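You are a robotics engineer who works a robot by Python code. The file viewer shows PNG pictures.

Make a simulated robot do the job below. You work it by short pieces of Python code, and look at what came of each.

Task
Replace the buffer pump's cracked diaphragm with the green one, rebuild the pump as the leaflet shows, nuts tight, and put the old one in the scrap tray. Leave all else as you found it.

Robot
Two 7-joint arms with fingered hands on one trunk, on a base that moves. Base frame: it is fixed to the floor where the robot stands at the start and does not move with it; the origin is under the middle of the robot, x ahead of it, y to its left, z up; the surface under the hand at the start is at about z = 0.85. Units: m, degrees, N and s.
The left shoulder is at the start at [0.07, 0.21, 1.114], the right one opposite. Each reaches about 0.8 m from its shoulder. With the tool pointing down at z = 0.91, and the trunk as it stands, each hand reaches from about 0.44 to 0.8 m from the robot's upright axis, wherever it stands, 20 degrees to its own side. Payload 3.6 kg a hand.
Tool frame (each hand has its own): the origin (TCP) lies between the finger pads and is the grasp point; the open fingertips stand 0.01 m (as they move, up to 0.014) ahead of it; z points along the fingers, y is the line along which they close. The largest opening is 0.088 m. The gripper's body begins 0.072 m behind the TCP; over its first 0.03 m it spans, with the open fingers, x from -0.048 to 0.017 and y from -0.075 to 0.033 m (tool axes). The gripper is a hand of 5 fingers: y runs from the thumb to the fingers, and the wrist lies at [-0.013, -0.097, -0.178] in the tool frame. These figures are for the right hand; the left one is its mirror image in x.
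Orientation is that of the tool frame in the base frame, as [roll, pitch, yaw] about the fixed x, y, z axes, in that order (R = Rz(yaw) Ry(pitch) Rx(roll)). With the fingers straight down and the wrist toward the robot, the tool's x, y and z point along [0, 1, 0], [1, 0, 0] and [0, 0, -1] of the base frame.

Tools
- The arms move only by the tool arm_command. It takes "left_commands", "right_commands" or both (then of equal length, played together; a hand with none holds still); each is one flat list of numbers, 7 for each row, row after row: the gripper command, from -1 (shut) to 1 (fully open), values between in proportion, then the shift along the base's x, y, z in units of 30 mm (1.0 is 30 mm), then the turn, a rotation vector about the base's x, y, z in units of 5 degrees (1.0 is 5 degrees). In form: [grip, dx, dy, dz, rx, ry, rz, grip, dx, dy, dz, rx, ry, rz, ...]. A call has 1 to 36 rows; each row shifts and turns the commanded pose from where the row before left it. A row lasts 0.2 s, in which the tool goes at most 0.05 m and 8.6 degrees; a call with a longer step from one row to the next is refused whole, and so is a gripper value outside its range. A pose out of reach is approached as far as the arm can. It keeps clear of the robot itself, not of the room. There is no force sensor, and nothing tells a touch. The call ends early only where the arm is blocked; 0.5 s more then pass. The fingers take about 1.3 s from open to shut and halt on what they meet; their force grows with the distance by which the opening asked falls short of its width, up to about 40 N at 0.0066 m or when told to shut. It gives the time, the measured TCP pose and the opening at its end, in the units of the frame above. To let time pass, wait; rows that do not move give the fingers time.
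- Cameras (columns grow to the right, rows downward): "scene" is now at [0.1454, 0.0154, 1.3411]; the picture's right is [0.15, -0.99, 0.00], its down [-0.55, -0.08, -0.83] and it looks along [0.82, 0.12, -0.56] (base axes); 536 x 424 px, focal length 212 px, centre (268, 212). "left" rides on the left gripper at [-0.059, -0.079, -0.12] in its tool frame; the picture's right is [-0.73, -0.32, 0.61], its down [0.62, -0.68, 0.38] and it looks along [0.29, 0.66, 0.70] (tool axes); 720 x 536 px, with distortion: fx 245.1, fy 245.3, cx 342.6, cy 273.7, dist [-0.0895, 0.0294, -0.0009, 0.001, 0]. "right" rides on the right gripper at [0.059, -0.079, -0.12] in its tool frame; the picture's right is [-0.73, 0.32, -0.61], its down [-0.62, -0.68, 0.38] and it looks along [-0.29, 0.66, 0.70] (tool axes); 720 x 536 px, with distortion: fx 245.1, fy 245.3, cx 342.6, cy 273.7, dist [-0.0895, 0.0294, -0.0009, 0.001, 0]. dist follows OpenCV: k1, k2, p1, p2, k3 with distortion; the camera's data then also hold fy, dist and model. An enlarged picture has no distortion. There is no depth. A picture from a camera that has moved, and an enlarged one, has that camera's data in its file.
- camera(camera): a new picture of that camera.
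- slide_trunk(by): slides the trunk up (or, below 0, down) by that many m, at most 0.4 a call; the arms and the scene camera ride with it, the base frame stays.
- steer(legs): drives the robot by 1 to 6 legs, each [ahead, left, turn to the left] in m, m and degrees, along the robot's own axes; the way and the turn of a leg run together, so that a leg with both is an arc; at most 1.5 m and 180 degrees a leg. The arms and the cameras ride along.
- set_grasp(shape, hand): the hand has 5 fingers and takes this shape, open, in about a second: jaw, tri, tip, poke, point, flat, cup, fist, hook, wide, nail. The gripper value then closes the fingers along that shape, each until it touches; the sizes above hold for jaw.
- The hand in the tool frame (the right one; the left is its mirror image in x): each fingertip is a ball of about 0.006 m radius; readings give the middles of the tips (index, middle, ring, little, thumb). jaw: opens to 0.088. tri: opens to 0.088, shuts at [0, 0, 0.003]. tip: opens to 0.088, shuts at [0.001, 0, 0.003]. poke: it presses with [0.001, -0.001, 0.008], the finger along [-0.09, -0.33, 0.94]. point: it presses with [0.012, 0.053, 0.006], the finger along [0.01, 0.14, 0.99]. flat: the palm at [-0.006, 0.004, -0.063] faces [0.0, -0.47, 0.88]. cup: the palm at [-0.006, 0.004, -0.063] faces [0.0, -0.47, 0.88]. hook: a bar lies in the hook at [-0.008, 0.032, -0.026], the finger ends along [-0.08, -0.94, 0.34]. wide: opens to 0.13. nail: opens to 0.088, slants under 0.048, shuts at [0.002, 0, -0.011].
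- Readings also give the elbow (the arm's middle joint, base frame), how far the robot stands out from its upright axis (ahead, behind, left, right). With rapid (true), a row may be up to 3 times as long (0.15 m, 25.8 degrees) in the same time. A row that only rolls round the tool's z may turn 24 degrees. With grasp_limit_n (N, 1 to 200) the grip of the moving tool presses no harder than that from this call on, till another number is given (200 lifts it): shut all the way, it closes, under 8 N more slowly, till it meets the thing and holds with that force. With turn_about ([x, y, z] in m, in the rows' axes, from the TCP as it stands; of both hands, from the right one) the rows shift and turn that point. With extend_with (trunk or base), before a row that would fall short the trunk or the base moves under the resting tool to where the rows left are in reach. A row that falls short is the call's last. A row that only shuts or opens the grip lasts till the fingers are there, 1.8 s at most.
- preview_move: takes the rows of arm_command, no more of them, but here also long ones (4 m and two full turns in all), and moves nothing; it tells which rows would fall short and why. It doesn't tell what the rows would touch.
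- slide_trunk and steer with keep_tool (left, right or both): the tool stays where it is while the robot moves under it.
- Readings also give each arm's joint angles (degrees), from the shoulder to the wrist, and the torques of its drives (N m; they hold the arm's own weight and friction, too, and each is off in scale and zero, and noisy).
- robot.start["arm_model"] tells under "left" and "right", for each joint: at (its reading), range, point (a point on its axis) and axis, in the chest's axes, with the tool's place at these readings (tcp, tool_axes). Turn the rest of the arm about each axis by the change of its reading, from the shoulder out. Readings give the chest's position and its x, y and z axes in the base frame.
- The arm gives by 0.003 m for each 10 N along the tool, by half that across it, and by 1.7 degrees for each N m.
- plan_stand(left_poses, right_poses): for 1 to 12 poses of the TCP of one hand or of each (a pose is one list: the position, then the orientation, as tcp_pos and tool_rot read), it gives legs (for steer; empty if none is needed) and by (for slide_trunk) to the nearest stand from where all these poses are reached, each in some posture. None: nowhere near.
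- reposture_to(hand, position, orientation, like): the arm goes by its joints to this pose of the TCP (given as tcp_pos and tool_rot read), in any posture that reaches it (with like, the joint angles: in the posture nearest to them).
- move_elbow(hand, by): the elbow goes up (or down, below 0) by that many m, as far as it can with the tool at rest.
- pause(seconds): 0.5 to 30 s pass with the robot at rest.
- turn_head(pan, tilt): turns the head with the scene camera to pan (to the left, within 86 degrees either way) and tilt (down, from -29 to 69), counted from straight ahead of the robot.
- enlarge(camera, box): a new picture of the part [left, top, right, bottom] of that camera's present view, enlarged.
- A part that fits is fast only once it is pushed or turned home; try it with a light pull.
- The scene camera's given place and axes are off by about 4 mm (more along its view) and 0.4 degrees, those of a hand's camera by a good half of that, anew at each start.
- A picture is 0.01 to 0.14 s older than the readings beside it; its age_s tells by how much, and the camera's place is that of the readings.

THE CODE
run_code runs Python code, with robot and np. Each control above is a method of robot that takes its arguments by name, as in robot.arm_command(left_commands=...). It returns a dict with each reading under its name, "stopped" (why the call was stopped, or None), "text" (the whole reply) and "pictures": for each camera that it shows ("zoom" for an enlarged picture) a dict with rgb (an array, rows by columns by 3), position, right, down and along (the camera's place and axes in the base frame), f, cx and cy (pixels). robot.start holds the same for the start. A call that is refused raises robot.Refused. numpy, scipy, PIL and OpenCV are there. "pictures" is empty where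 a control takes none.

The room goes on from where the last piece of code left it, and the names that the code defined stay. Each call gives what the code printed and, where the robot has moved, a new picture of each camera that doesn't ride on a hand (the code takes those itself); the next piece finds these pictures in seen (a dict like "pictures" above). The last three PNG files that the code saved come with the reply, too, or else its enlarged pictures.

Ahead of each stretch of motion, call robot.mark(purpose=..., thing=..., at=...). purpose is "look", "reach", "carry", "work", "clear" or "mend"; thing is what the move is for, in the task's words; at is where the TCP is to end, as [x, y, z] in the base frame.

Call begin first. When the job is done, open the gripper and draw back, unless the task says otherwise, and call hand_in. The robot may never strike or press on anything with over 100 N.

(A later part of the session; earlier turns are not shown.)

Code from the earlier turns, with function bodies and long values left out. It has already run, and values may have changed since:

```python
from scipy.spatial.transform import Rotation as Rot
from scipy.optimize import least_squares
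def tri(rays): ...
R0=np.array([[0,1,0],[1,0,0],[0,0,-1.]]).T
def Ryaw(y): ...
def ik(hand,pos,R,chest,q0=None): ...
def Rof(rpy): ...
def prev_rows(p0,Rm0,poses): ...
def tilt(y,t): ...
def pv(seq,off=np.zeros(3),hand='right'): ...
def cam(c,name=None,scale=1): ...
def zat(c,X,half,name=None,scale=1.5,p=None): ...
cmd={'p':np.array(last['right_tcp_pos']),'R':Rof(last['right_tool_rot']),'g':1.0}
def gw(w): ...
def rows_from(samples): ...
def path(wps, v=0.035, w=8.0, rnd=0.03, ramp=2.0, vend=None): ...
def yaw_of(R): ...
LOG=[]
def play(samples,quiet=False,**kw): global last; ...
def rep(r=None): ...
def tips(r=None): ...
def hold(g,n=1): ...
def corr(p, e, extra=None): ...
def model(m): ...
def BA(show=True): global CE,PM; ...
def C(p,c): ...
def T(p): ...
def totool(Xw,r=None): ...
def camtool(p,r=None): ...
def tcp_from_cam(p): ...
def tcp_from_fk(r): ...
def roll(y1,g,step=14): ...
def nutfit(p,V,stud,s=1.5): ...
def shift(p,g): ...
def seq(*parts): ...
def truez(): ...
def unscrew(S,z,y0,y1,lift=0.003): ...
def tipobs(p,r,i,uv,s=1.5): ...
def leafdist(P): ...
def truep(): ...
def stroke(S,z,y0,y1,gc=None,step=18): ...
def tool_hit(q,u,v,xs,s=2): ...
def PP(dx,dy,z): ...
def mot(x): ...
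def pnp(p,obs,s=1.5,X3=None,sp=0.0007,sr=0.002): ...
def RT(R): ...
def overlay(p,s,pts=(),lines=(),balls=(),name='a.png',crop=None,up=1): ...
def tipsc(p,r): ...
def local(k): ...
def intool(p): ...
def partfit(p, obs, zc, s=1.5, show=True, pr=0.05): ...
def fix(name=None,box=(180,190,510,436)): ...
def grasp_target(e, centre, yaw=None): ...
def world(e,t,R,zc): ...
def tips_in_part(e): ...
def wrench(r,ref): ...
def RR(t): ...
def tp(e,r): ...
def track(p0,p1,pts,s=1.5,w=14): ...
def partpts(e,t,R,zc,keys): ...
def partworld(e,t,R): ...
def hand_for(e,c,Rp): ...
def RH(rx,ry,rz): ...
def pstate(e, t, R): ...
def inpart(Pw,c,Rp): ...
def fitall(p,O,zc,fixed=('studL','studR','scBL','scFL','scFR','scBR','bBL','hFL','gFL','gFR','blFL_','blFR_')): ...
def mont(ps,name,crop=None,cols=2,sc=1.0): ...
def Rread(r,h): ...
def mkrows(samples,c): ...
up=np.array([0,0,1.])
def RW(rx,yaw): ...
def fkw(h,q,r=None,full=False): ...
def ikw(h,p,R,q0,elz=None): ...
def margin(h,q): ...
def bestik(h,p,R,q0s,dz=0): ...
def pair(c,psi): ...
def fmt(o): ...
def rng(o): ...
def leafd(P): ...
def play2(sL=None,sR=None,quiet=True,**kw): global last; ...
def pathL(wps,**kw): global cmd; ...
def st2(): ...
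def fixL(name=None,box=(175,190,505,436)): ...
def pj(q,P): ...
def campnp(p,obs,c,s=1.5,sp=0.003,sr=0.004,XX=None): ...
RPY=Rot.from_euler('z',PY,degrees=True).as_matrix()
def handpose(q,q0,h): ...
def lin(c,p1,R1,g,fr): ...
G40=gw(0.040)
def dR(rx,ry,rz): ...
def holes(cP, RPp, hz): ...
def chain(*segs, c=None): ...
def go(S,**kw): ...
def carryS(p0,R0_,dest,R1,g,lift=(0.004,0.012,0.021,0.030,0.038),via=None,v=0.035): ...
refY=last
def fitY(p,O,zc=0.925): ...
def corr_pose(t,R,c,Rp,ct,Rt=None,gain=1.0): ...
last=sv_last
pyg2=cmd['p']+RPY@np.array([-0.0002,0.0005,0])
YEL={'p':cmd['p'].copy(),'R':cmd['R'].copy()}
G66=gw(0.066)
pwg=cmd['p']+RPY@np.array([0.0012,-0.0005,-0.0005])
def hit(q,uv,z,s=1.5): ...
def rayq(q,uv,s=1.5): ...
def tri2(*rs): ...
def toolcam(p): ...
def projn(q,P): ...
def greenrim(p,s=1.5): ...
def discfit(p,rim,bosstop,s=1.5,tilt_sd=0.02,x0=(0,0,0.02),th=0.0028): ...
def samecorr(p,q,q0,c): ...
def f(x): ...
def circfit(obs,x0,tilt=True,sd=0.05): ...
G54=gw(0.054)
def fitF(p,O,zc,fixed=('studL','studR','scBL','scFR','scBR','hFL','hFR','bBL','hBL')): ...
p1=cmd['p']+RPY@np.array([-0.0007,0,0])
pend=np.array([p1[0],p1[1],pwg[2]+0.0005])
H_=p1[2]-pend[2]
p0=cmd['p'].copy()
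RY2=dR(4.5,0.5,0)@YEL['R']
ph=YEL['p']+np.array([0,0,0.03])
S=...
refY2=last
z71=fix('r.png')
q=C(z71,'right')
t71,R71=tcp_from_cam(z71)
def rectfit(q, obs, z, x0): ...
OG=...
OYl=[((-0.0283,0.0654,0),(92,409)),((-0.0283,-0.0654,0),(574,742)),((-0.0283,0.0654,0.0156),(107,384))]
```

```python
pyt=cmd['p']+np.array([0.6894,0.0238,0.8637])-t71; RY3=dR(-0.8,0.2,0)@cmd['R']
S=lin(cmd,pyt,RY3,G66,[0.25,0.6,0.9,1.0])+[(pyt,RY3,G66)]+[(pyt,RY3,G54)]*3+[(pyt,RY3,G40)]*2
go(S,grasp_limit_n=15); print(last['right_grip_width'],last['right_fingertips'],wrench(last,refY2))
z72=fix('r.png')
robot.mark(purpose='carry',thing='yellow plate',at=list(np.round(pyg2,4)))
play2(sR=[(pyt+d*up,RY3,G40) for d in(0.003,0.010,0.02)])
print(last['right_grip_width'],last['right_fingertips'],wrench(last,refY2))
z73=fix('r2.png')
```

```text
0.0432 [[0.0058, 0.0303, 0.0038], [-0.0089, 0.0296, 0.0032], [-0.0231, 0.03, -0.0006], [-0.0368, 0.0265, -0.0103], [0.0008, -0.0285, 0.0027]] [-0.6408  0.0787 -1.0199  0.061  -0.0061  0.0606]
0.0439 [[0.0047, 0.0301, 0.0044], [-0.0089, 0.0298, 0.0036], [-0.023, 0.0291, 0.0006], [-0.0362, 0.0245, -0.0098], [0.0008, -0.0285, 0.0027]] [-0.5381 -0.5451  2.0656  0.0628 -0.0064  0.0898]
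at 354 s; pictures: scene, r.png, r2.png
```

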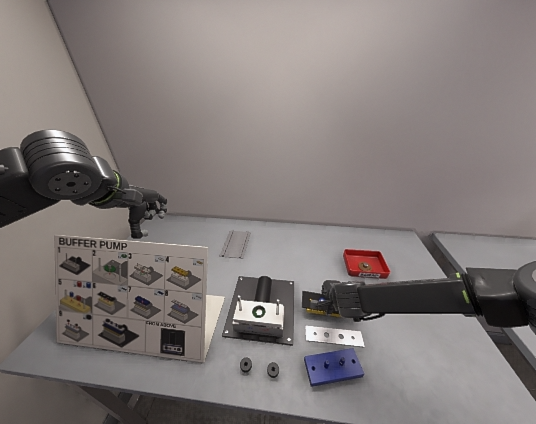

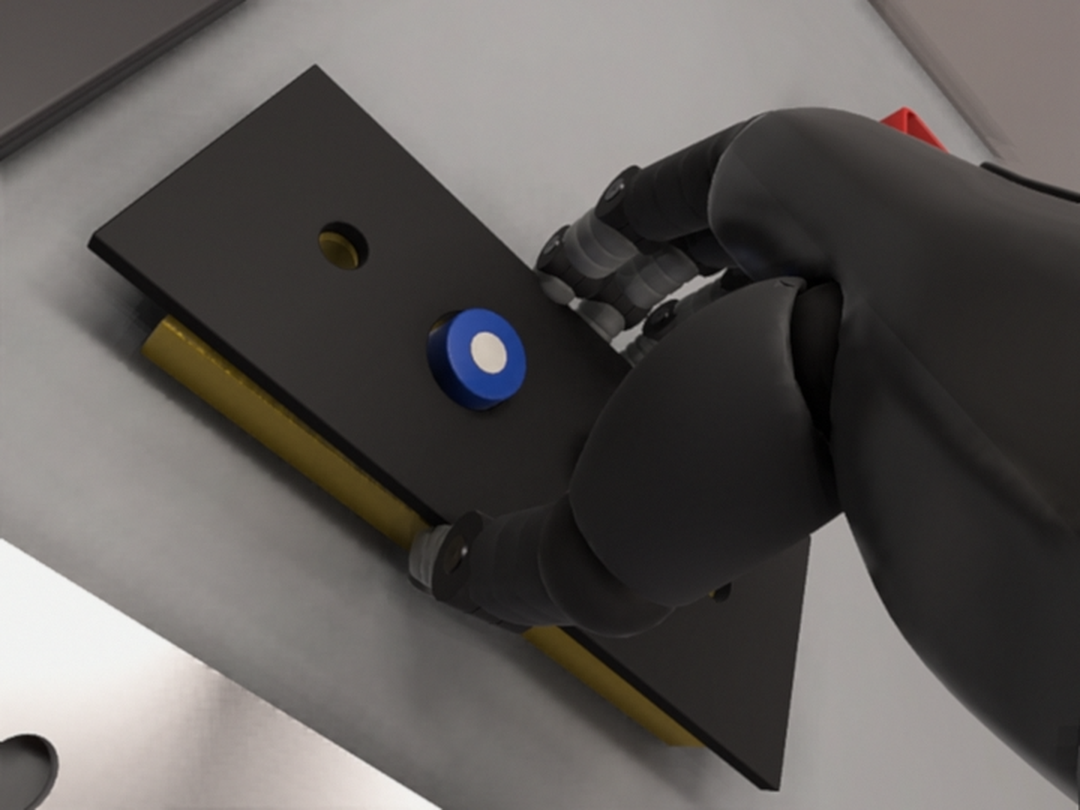

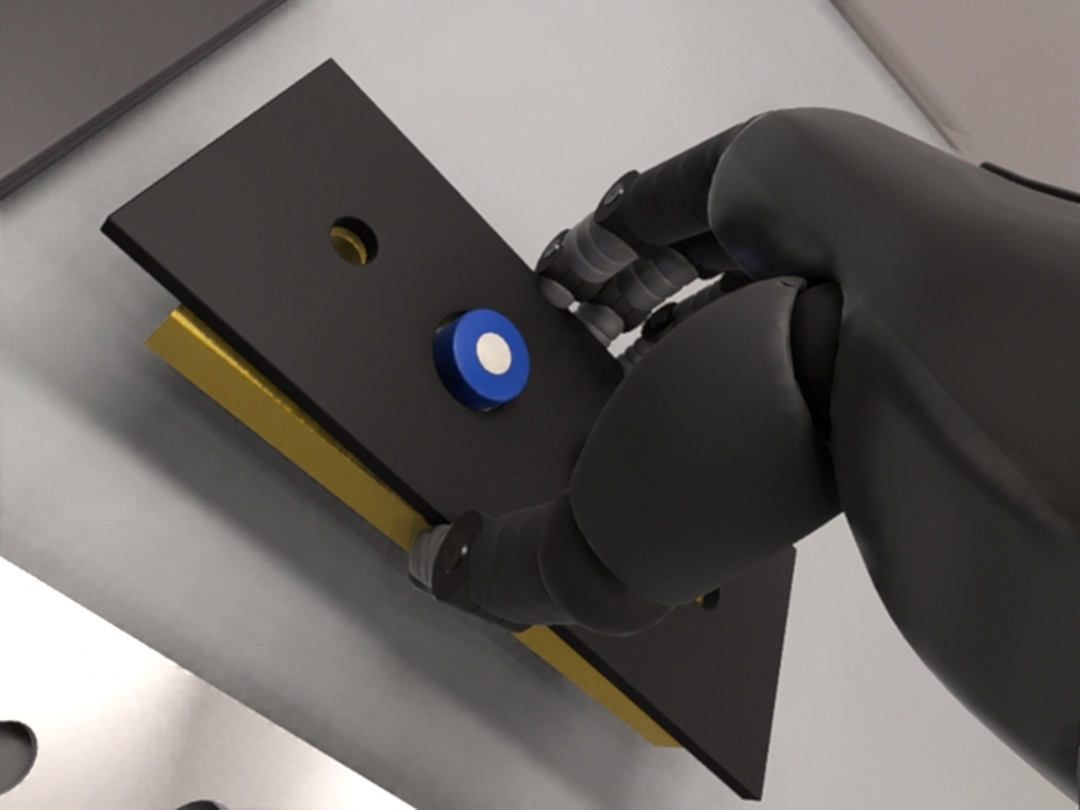

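```python
def twofit(p,OGp,OYp,show=True):
    # yellow plate: full pose in the tool frame; gasket: lying on it, with its own shift and yaw
    q=toolcam(p)
    LG={'FL':(-0.0286,0.0791,0.0187),'BL':(0.0286,0.0791,0.0187),'FR':(-0.0286,-0.0791,0.0187),'BR':(0.0286,-0.0791,0.0187),'hL':(0,0.0518,0.0187),'hR':(0,-0.0518,0.0187)}
    LY={'bFL':(-0.0283,0.0654,0),'bFR':(-0.0283,-0.0654,0),'tFL':(-0.0283,0.0654,0.0156),'vL':(0,0.0198,VZ)}
    def f(x):
        Rr=Rot.from_rotvec(x[3:6]).as_matrix(); Rz=Rot.from_euler('z',x[8]).as_matrix(); out=[]
        for k,u in OGp.items(): out+=list(pj(q,R0.T@(x[:3]+Rr@(np.array([x[6],x[7],0])+Rz@np.array(LG[k]))))*1.5-np.array(u))
        for k,u in OYp.items(): out+=list((pj(q,R0.T@(x[:3]+Rr@np.array(LY[k])))*1.5-np.array(u))*(0.4 if k=='vL' else 1))
        return out+[x[6]/0.002,x[7]/0.002,x[8]/0.04]
    s=least_squares(f,[0,0,-0.012,0,0,0,0,0,0]); x=s.x
    if show:
        print('yellow bottom in hand',np.round(x[:3]*1000,1),'deg',np.round(np.degrees(x[3:6]),1),'gasket dx,dy,yaw',np.round(x[6:8]*1000,1),round(np.degrees(x[8]),2),'rms',round(float(np.sqrt(np.mean(s.fun**2))),2))
        print(' gasket holes off L',np.round([(x[6]-x[8]*0.0518)*1000,x[7]*1000],1),'R',np.round([(x[6]+x[8]*0.0518)*1000,x[7]*1000],1))
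        print(np.round((np.array(last['right_fingertips'])@R0.T-x[:3])@Rot.from_rotvec(x[3:6]).as_matrix()*1000,1).tolist())
    return x
VZ=0.0237
twofit(z71,{'FL':(40,318),'BL':(246,147),'FR':(665,776),'hL':(267,311)},{'bFL':(92,409),'bFR':(574,742),'tFL':(107,384),'vL':(399,400)})
twofit(z72,{'FL':(92,236),'BL':(316,64),'FR':(780,787),'hL':(344,245)},{'bFL':(141,352),'bFR':(667,745),'tFL':(165,317),'vL':(489,352)})
twofit(z73,{'FL':(106,219),'BL':(331,58),'FR':(760,797),'BR':(796,548),'hL':(354,240)},{'bFL':(144,344),'bFR':(654,746),'tFL':(174,310),'vL':(493,353)})
za1=zat('right',cmd['p']+np.array([0,0.03,0]),45,'a.png'); zat('left',cmd['p']+np.array([0,0.02,0]),50,'l.png');
```

```text
yellow bottom in hand [ -1.1  -4.3 -44.7] deg [-1.5  0.9 -2.5] gasket dx,dy,yaw [0.4 1.1] -0.94 rms 0.57
 gasket holes off L [1.2 1.1] R [-0.5  1.1]
[[30.1, 9.2, 41.0], [30.4, -4.4, 41.4], [30.3, -18.6, 44.1], [26.1, -32.2, 54.0], [-28.3, 2.7, 41.7]]
yellow bottom in hand [  0.3  -5.  -13.7] deg [-0.3  0.7 -2.9] gasket dx,dy,yaw [0.5 0.7] -1.04 rms 0.68
 gasket holes off L [1.4 0.7] R [-0.5  0.7]
[[29.2, 11.1, 9.7], [29.6, -2.5, 10.4], [29.6, -16.6, 13.3], [25.5, -30.1, 23.6], [-29.2, 4.2, 10.6]]
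yellow bottom in hand [  0.1  -4.6 -14.5] deg [ 2.5  1.6 -3.2] gasket dx,dy,yaw [-0.   0.7] -2.19 rms 0.69
 gasket holes off L [2.  0.7] R [-2.   0.7]
[[29.1, 11.4, 10.5], [29.6, -2.1, 11.9], [29.6, -16.1, 15.5], [25.4, -29.1, 26.3], [-29.2, 4.3, 10.7]]
at 354 s; pictures: a.png, l.png
```

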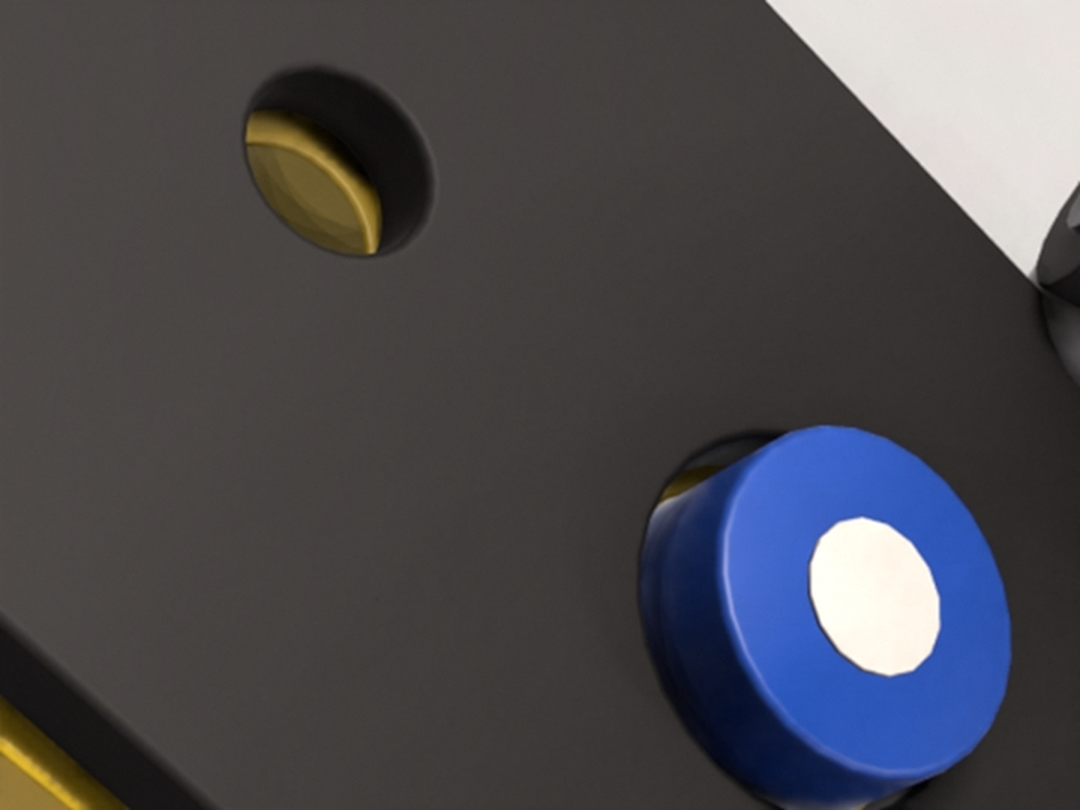

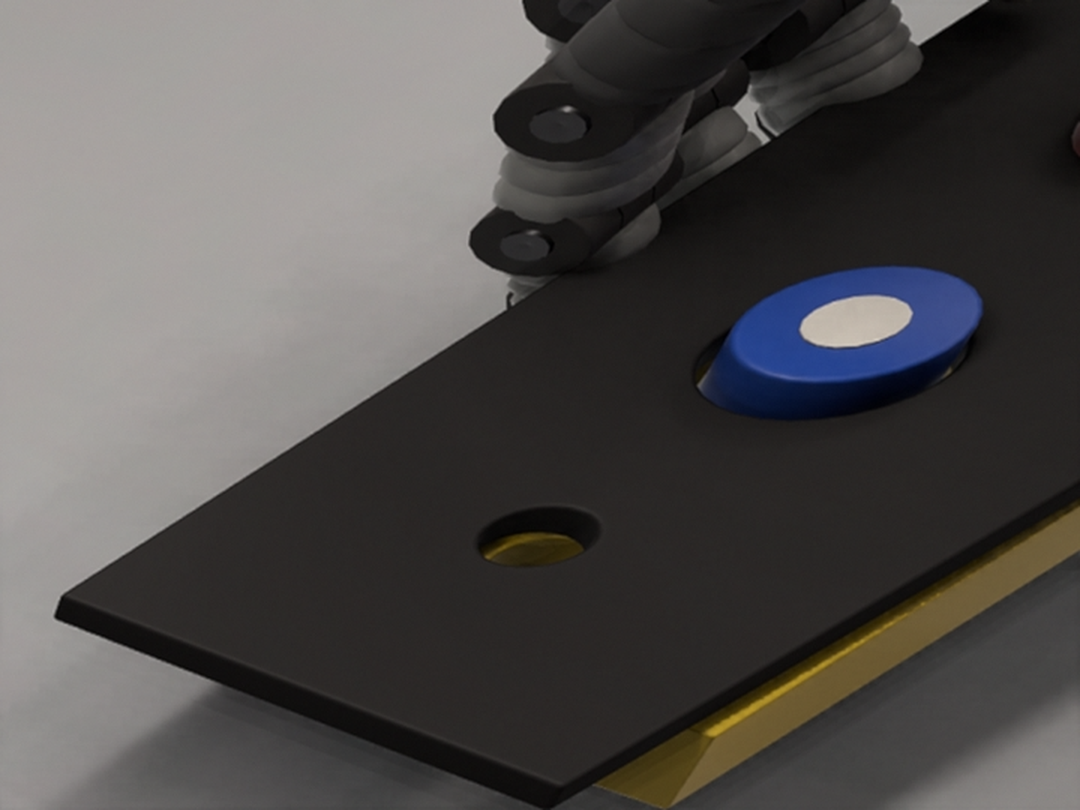

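```python
for L in LOG:
    if L['right_shape']=='tri' and L['right_grip_width']>0.03: print(L['right_grip_width'],np.round(np.array(L['right_fingertips'])*1000,1).tolist()); break
robot.mark(purpose='mend',thing='yellow plate',at=list(np.round(pyt,4)))
Rdn=dR(-1.5,-0.7,0)@RY3
S=lin(cmd,pyt+0.0003*up,Rdn,G40,[0.3,0.7,0.92,1.0])+[(pyt+0.0003*up,Rdn,G66)]*2
RY4=RT(RH(0,0,0.3))
S+=[(pyt+0.008*up,Rdn,G66),(pyt+np.array([0,-0.0015,0.024]),RY4,gw(0.075)),(pyt+np.array([0,-0.003,0.036]),RY4,1.0)]
go(S)
last=robot.set_grasp(shape='tri',hand='right'); cmd['g']=1.0; st2(); print(np.round(np.array(last['right_fingertips'])*1000,1).tolist())
z74=fix('r.png')
```

```text
0.0632 [[6.8, 36.4, 2.6], [-6.5, 35.8, 4.0], [-20.8, -6.0, -45.2], [-31.3, -7.1, -52.0], [0.1, -35.9, 2.9]]
left 358.1 [0.6105, 0.4403, 1.1952] -cmd [0.5 0.3 0.2] rot [-0.   0.   0.1] w 0.0476 [[0.1, 29.6, -10.9], [0.4, -31.3, -10.3]] [130.5, 76.6, -106.7, 123.1, 83.0, -78.6, 47.3]
right 358.1 [0.6902, 0.0224, 0.8987] -cmd [ 0.4  0.6 -1.6] rot [0.3 0.  0.1] w 0.0862 [[7.2, 48.7, 1.4], [0.0, -50.0, 0.6]] [94.4, 32.1, -126.0, 104.5, -141.1, 52.7, -81.1]
[[7.2, 48.7, 1.4], [-6.7, 50.3, 2.6], [-20.9, -5.3, -44.6], [-31.0, -7.5, -45.9], [0.0, -50.0, 0.6]]
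at 358 s; pictures: scene, r.png
```

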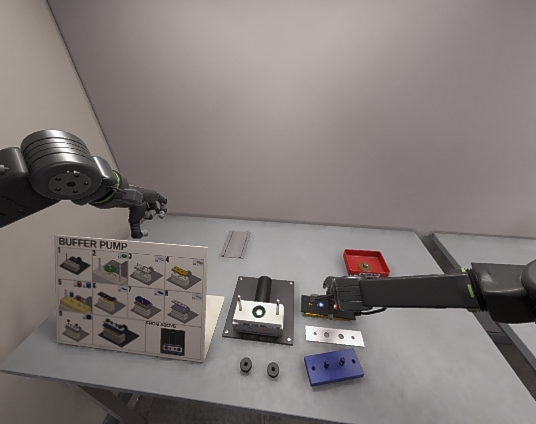

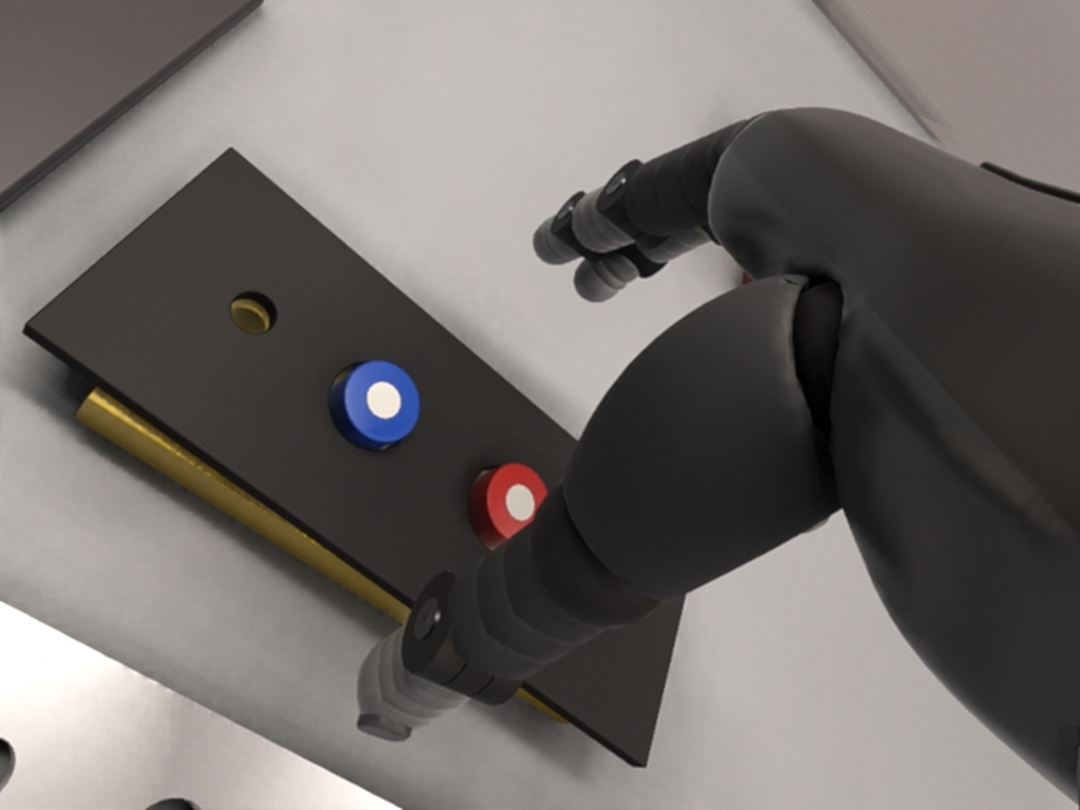

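```python
q=C(z74,'right'); t74,R74=tcp_from_cam(z74)
OG=[((-0.0286,0.0791,0.0187),(26,324)),((0.0286,0.0791,0.0187),(231,147)),((-0.0286,-0.0791,0.0187),(646,764)),((0,0.0518,0.0187),(253,313))]
OYl=[((-0.0283,0.0654,0),(76,416)),((-0.0283,0.0654,0.0156),(96,388)),((0,0.0198,VZ),(384,399)),((0,-0.0198,VZ),(520,502))]
for z in(0.8515,0.8505):
    g_,e1_=rectfit(q,OG,z,[0.69,0.02,0]); y_,e2_=rectfit(q,OYl,z,[0.69,0.02,0])
    print(z,np.round(g_,4),round(e1_,2),np.round(y_,4),round(e2_,2),'gasket-yellow',np.round((g_-y_)*[1000,1000,1],2))
# the yellow plate's front bottom edge gives its yaw
a,b=hit(q,(76,416),0.851),hit(q,(400,624),0.851); print('edge yaw',np.degrees(np.arctan2(b[0]-a[0],a[1]-b[1])),a)
print(t74,np.degrees(Rot.from_matrix(R74@R0.T).as_rotvec()))
```

```text
0.8515 [ 0.6888  0.0215 -1.1535] 0.89 [0.6892 0.0208 0.734 ] 1.94 gasket-yellow [-0.44  0.71 -1.89]
0.8505 [ 0.6891  0.0215 -1.2439] 0.93 [0.6896 0.0207 0.7223] 1.98 gasket-yellow [-0.49  0.76 -1.97]
edge yaw 0.597207289565422 [0.6596 0.0857 0.851 ]
[0.689  0.0223 0.8993] [ 0.3515 -0.1306  1.1347]
at 358 s; pictures: none, as the robot has not moved
```

```python
robot.mark(purpose='reach',thing='yellow plate',at=[0.6893,0.021,0.864])
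pyt=cmd['p']+np.array([0.6893,0.0209,0.8636])-t74; RY5=dR(-0.2,-0.5,0.5)@cmd['R']
S=lin(cmd,pyt,RY5,G66,[0.2,0.55,0.88,1.0])+[(pyt,RY5,G66)]+[(pyt,RY5,G54)]*3+[(pyt,RY5,G40)]*2
go(S,grasp_limit_n=15); print(last['right_grip_width'],last['right_fingertips'],wrench(last,refY2))
z75=fix('r.png')
robot.mark(purpose='carry',thing='yellow plate',at=list(np.round(pyg2,4)))
play2(sR=[(pyt+d*up,RY5,G40) for d in(0.003,0.010,0.02)])
print(last['right_grip_width'],last['right_fingertips'],wrench(last,refY2))
z76=fix('r2.png')
```

```text
0.0437 [[0.0079, 0.0291, 0.0019], [-0.0067, 0.0287, 0.0029], [-0.0207, -0.0036, -0.0552], [-0.0301, -0.0052, -0.0592], [0.0005, -0.03, 0.0022]] [-0.8391 -0.4604 -1.807   0.0744 -0.0135  0.0653]
0.0433 [[0.0079, 0.0291, 0.0019], [-0.0067, 0.0287, 0.0029], [-0.0207, -0.0036, -0.0552], [-0.0311, -0.0055, -0.0587], [-0.0004, -0.0294, 0.0021]] [ 0.4979 -0.0678  1.0228  0.0319  0.0308  0.0659]
at 363 s; pictures: scene, r.png, r2.png
```

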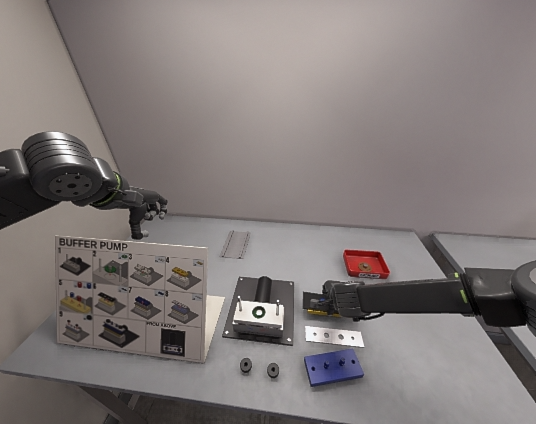

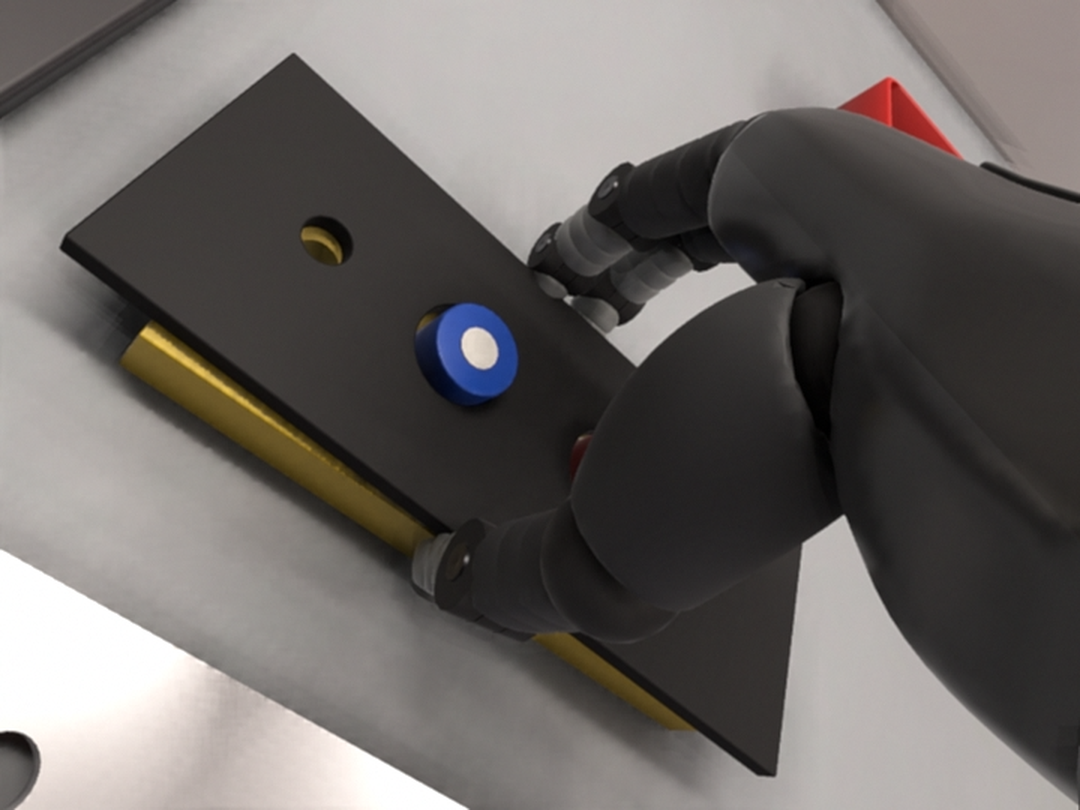

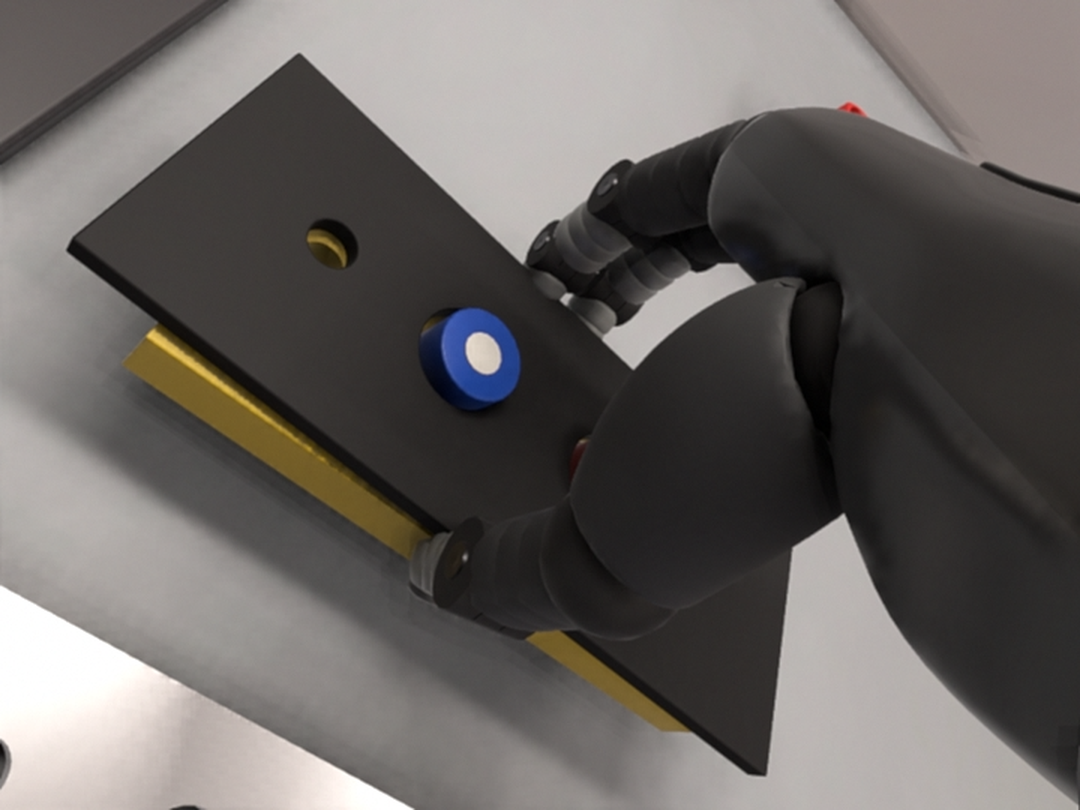

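```python
twofit(z75,{'FL':(64,236),'BL':(294,53),'FR':(776,772),'hL':(327,240)},{'bFL':(121,360),'bFR':(668,730),'tFL':(143,330),'vL':(479,348)})
x76=twofit(z76,{'FL':(72,238),'BL':(299,53),'FR':(767,772),'hL':(332,243)},{'bFL':(123,364),'bFR':(662,731),'tFL':(148,333),'vL':(483,353)})
za1=zat('right',cmd['p']+np.array([0,0.045,0]),30,'a.png'); zat('left',cmd['p']+np.array([0,0.02,0]),50,'l.png');
```

```text
yellow bottom in hand [ -0.1  -2.5 -12.8] deg [-0.3  0.1 -0.3] gasket dx,dy,yaw [0.6 1.2] -1.95 rms 0.94
 gasket holes off L [2.4 1.2] R [-1.1  1.2]
[[29.2, 10.5, 11.0], [28.9, -4.1, 9.9], [-3.4, -18.5, 67.9], [-5.3, -28.9, 71.4], [-29.3, 1.9, 10.7]]
yellow bottom in hand [ -0.5  -2.9 -13.7] deg [ 1.3  0.4 -0.1] gasket dx,dy,yaw [0.8 1.2] -2.04 rms 0.79
 gasket holes off L [2.7 1.2] R [-1.   1.2]
[[29.5, 11.1, 11.8], [29.1, -3.5, 11.1], [-3.6, -16.2, 69.3], [-5.6, -26.5, 73.0], [-29.0, 2.8, 11.3]]
at 363 s; pictures: a.png, l.png
```

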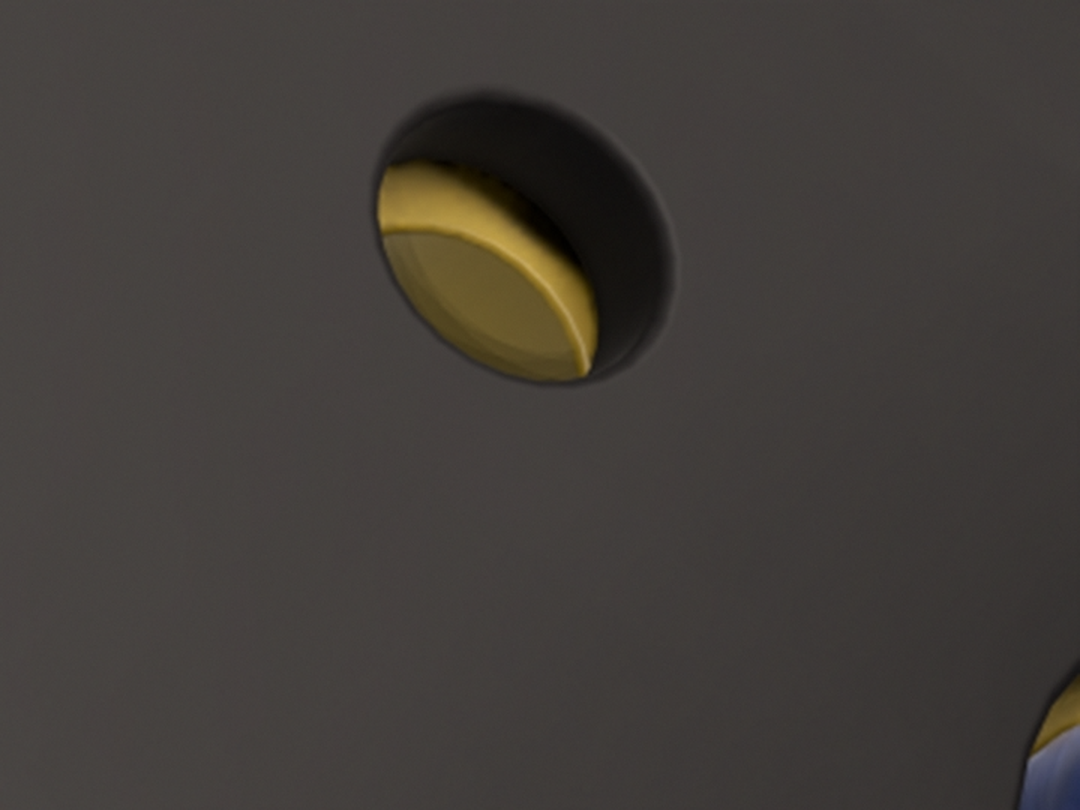

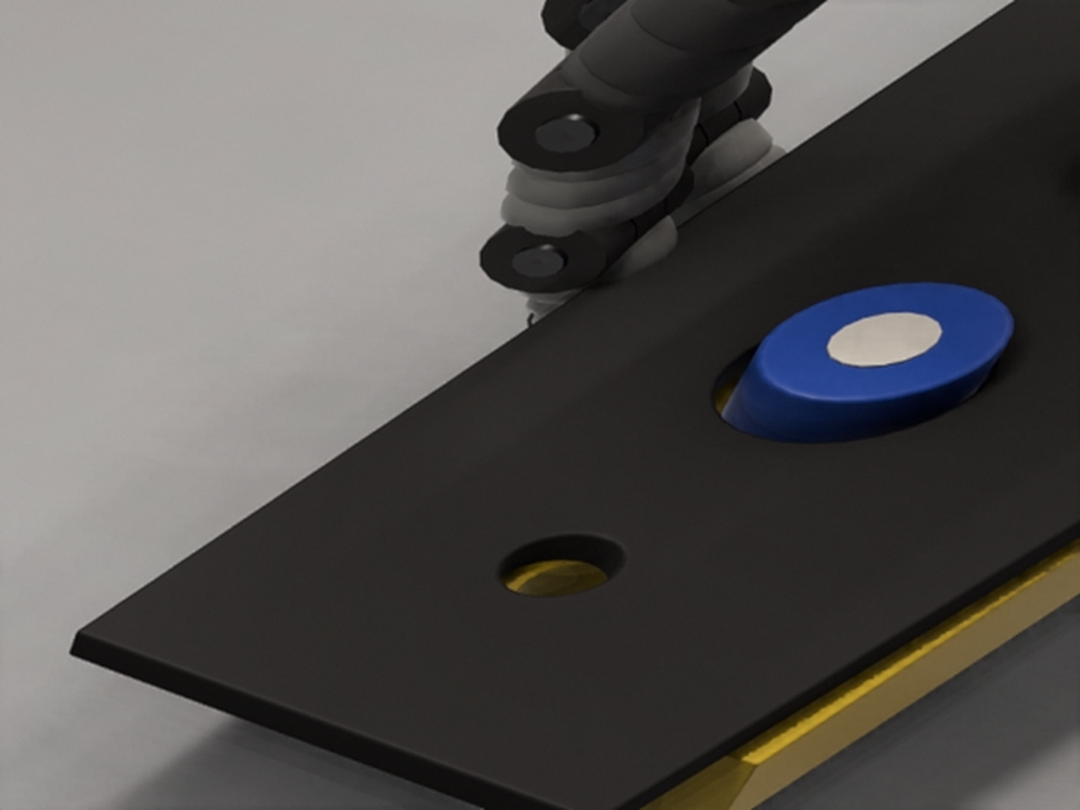

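```python
robot.mark(purpose='mend',thing='black gasket',at=list(np.round(pyt+np.array([0,0.048,0.006]),4)))
S=lin(cmd,pyt+0.0005*up,dR(-0.7,0,0)@RY5,G40,[0.3,0.7,0.92,1.0])+[(pyt+0.0005*up,RY5,gw(0.068))]*2
pq=pyt+np.array([-0.0008,0.049,0.0058]); G68=gw(0.068)
S+=[(pyt+(pq-pyt)*f_,RY5,G68) for f_ in(0.2,0.6,0.9,1.0)]
go(S)
play2(sR=[(pq,RY5,G68)]+[(pq,RY5,gw(0.046))]*2,grasp_limit_n=7); print(last['right_grip_width'],last['right_fingertips'])
z77=fix('r.png')
pc=pyt+np.array([0,-0.0022,-0.0005])
robot.mark(purpose='reach',thing='yellow plate',at=list(np.round(pc,4)))
play2(sR=[(pq,RY5,G66)]*2+[(pq+(pc-pq)*f_,RY5,G66) for f_ in(0.2,0.6,0.9,1.0)],grasp_limit_n=15)
z78=fix('r2.png')
```

```text
0.0472 [[0.0074, 0.0291, 0.0033], [-0.0075, 0.0297, 0.0033], [-0.0212, -0.0061, -0.0531], [-0.0303, -0.0064, -0.0566], [-0.0005, -0.0306, 0.0022]]
at 370 s; pictures: scene, r.png, r2.png
```

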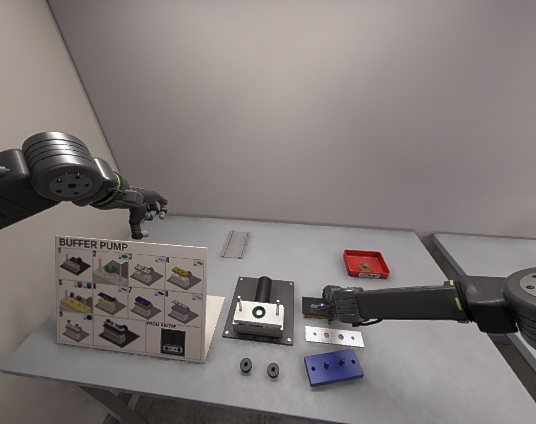

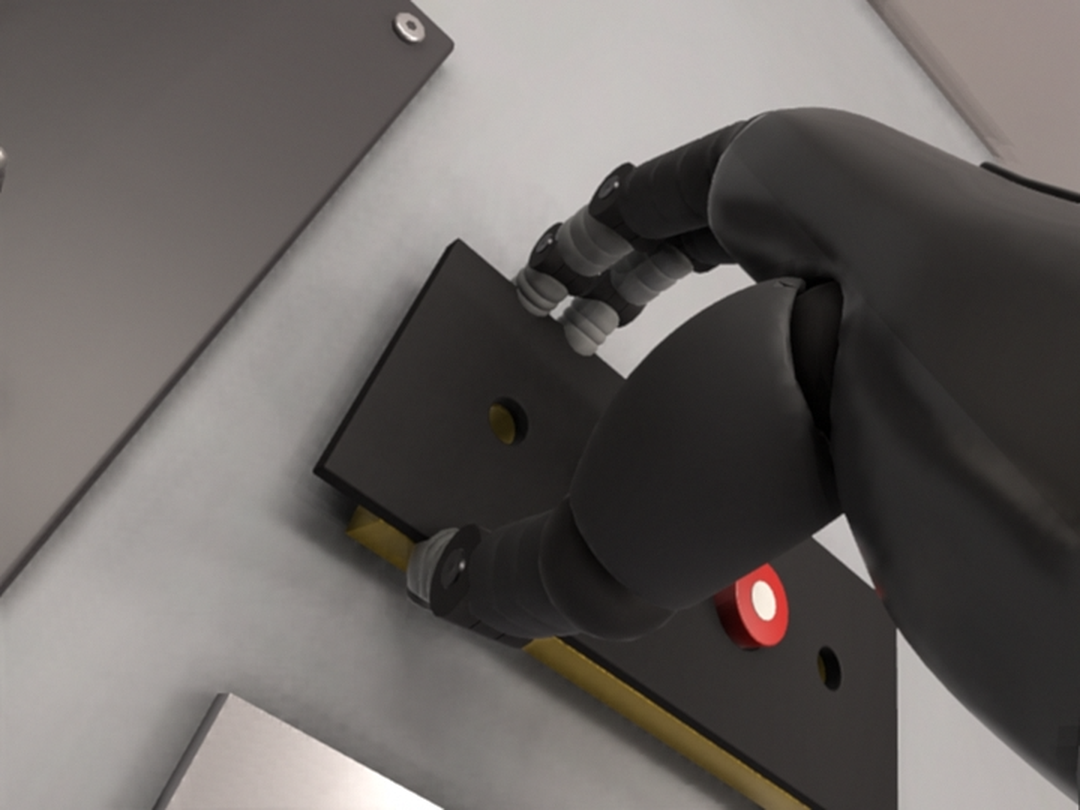

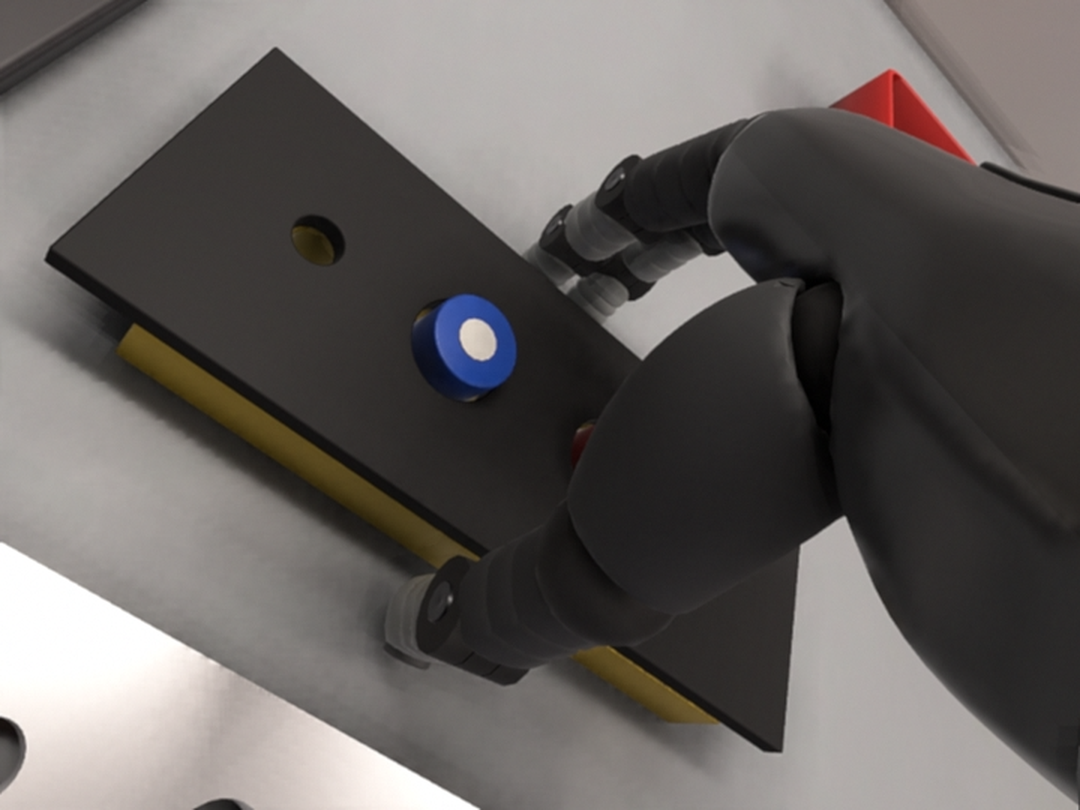

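```python
x78=twofit(z78,{'FL':(49,250),'BL':(276,47),'FR':(783,748),'hL':(318,240)},{'bFL':(116,352),'bFR':(668,722),'vL':(477,340)})
za1=zat('right',cmd['p']+np.array([0,0.05,0.003]),25,'a.png')
q=C(z78,'right'); t78,R78=tcp_from_cam(z78)
print(np.linalg.norm(hit(q,(291,235),0.8697)-hit(q,(345,245),0.8697)))
```

```text
yellow bottom in hand [  0.4  -0.9 -11.6] deg [0.2 0.4 0. ] gasket dx,dy,yaw [0.4 0.9] 0.65 rms 0.54
 gasket holes off L [-0.2  0.9] R [0.9 0.9]
[[37.9, 8.8, 8.1], [38.3, -7.1, 8.3], [-7.2, -20.0, 58.0], [-7.9, -29.3, 63.5], [-40.5, 0.7, 9.2]]
0.009726491506685317
at 370 s; pictures: a.png
```

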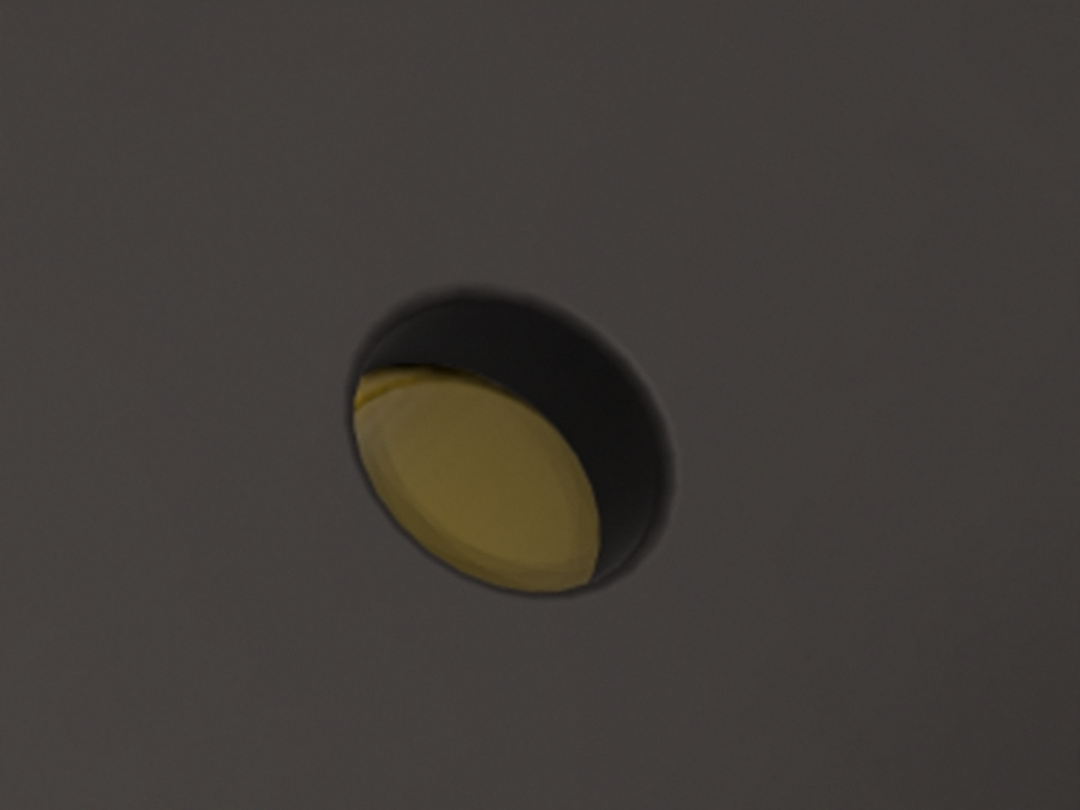

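```python
pc2=cmd['p']+np.array([0.0003,-0.0007,0.0002])
play2(sR=[(pc2,RY5,G54)]*3+[(pc2,RY5,G40)]*2,grasp_limit_n=15); print(last['right_grip_width'],last['right_fingertips'])
z79=fix(None)
robot.mark(purpose='carry',thing='yellow plate',at=list(np.round(PP(0,0,0.93),4)))
RHov=dR(-0.2,-0.3,0.1)@RH(0,0,0); pH=np.array([0.6168,0.2210,0.999])
S=[(pc2+0.005*up,RY5,G40),(pc2+0.02*up,RY5,G40)]
S+=chain(([(np.array([0.685,0.035,1.005]),RHov,G40),(pH+np.array([0.003,-0.012,0.012]),RHov,G40),(pH,RHov,G40)],dict(v=0.042,rnd=0.035)),c={'p':S[-1][0],'R':RY5,'g':G40})
print(np.round([s[0] for s in S],3))
go(S); st2(); refT=last
z80=fix('r.png'); zl80=zat('left',PP(0,0.03,0.985),55,'l.png')
```

```text
0.045 [[0.0075, 0.0298, 0.0033], [-0.0083, 0.0299, 0.0026], [-0.0216, -0.0033, -0.0542], [-0.0316, -0.0053, -0.0579], [0.0005, -0.0288, 0.0025]]
[[0.69  0.017 0.869]
 [0.69  0.017 0.884]
 [0.69  0.019 0.894]
 [0.689 0.023 0.924]
 [0.687 0.029 0.965]
 [0.682 0.042 0.997]
 [0.671 0.073 1.006]
 [0.657 0.111 1.008]
 [0.642 0.149 1.009]
 [0.628 0.187 1.01 ]
 [0.619 0.214 1.006]
 [0.617 0.221 0.999]]
left 374.9 [0.6108, 0.4402, 1.1951] -cmd [0.8 0.2 0.1] rot [0.1 0.  0.1] w 0.0476 [[0.1, 29.6, -10.9], [0.4, -31.3, -10.3]] [130.5, 76.5, -106.7, 123.2, 83.0, -78.6, 47.5]
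right 374.9 [0.6177, 0.2224, 0.9971] -cmd [ 0.9  1.4 -1.9] rot [0.3 0.  0.1] w 0.043 [[7.4, 29.4, 3.1], [0.5, -28.8, 2.5]] [103.2, 3.0, -113.7, 104.8, -121.5, 73.3, -70.0]
at 375 s; pictures: scene, r.png, l.png
```

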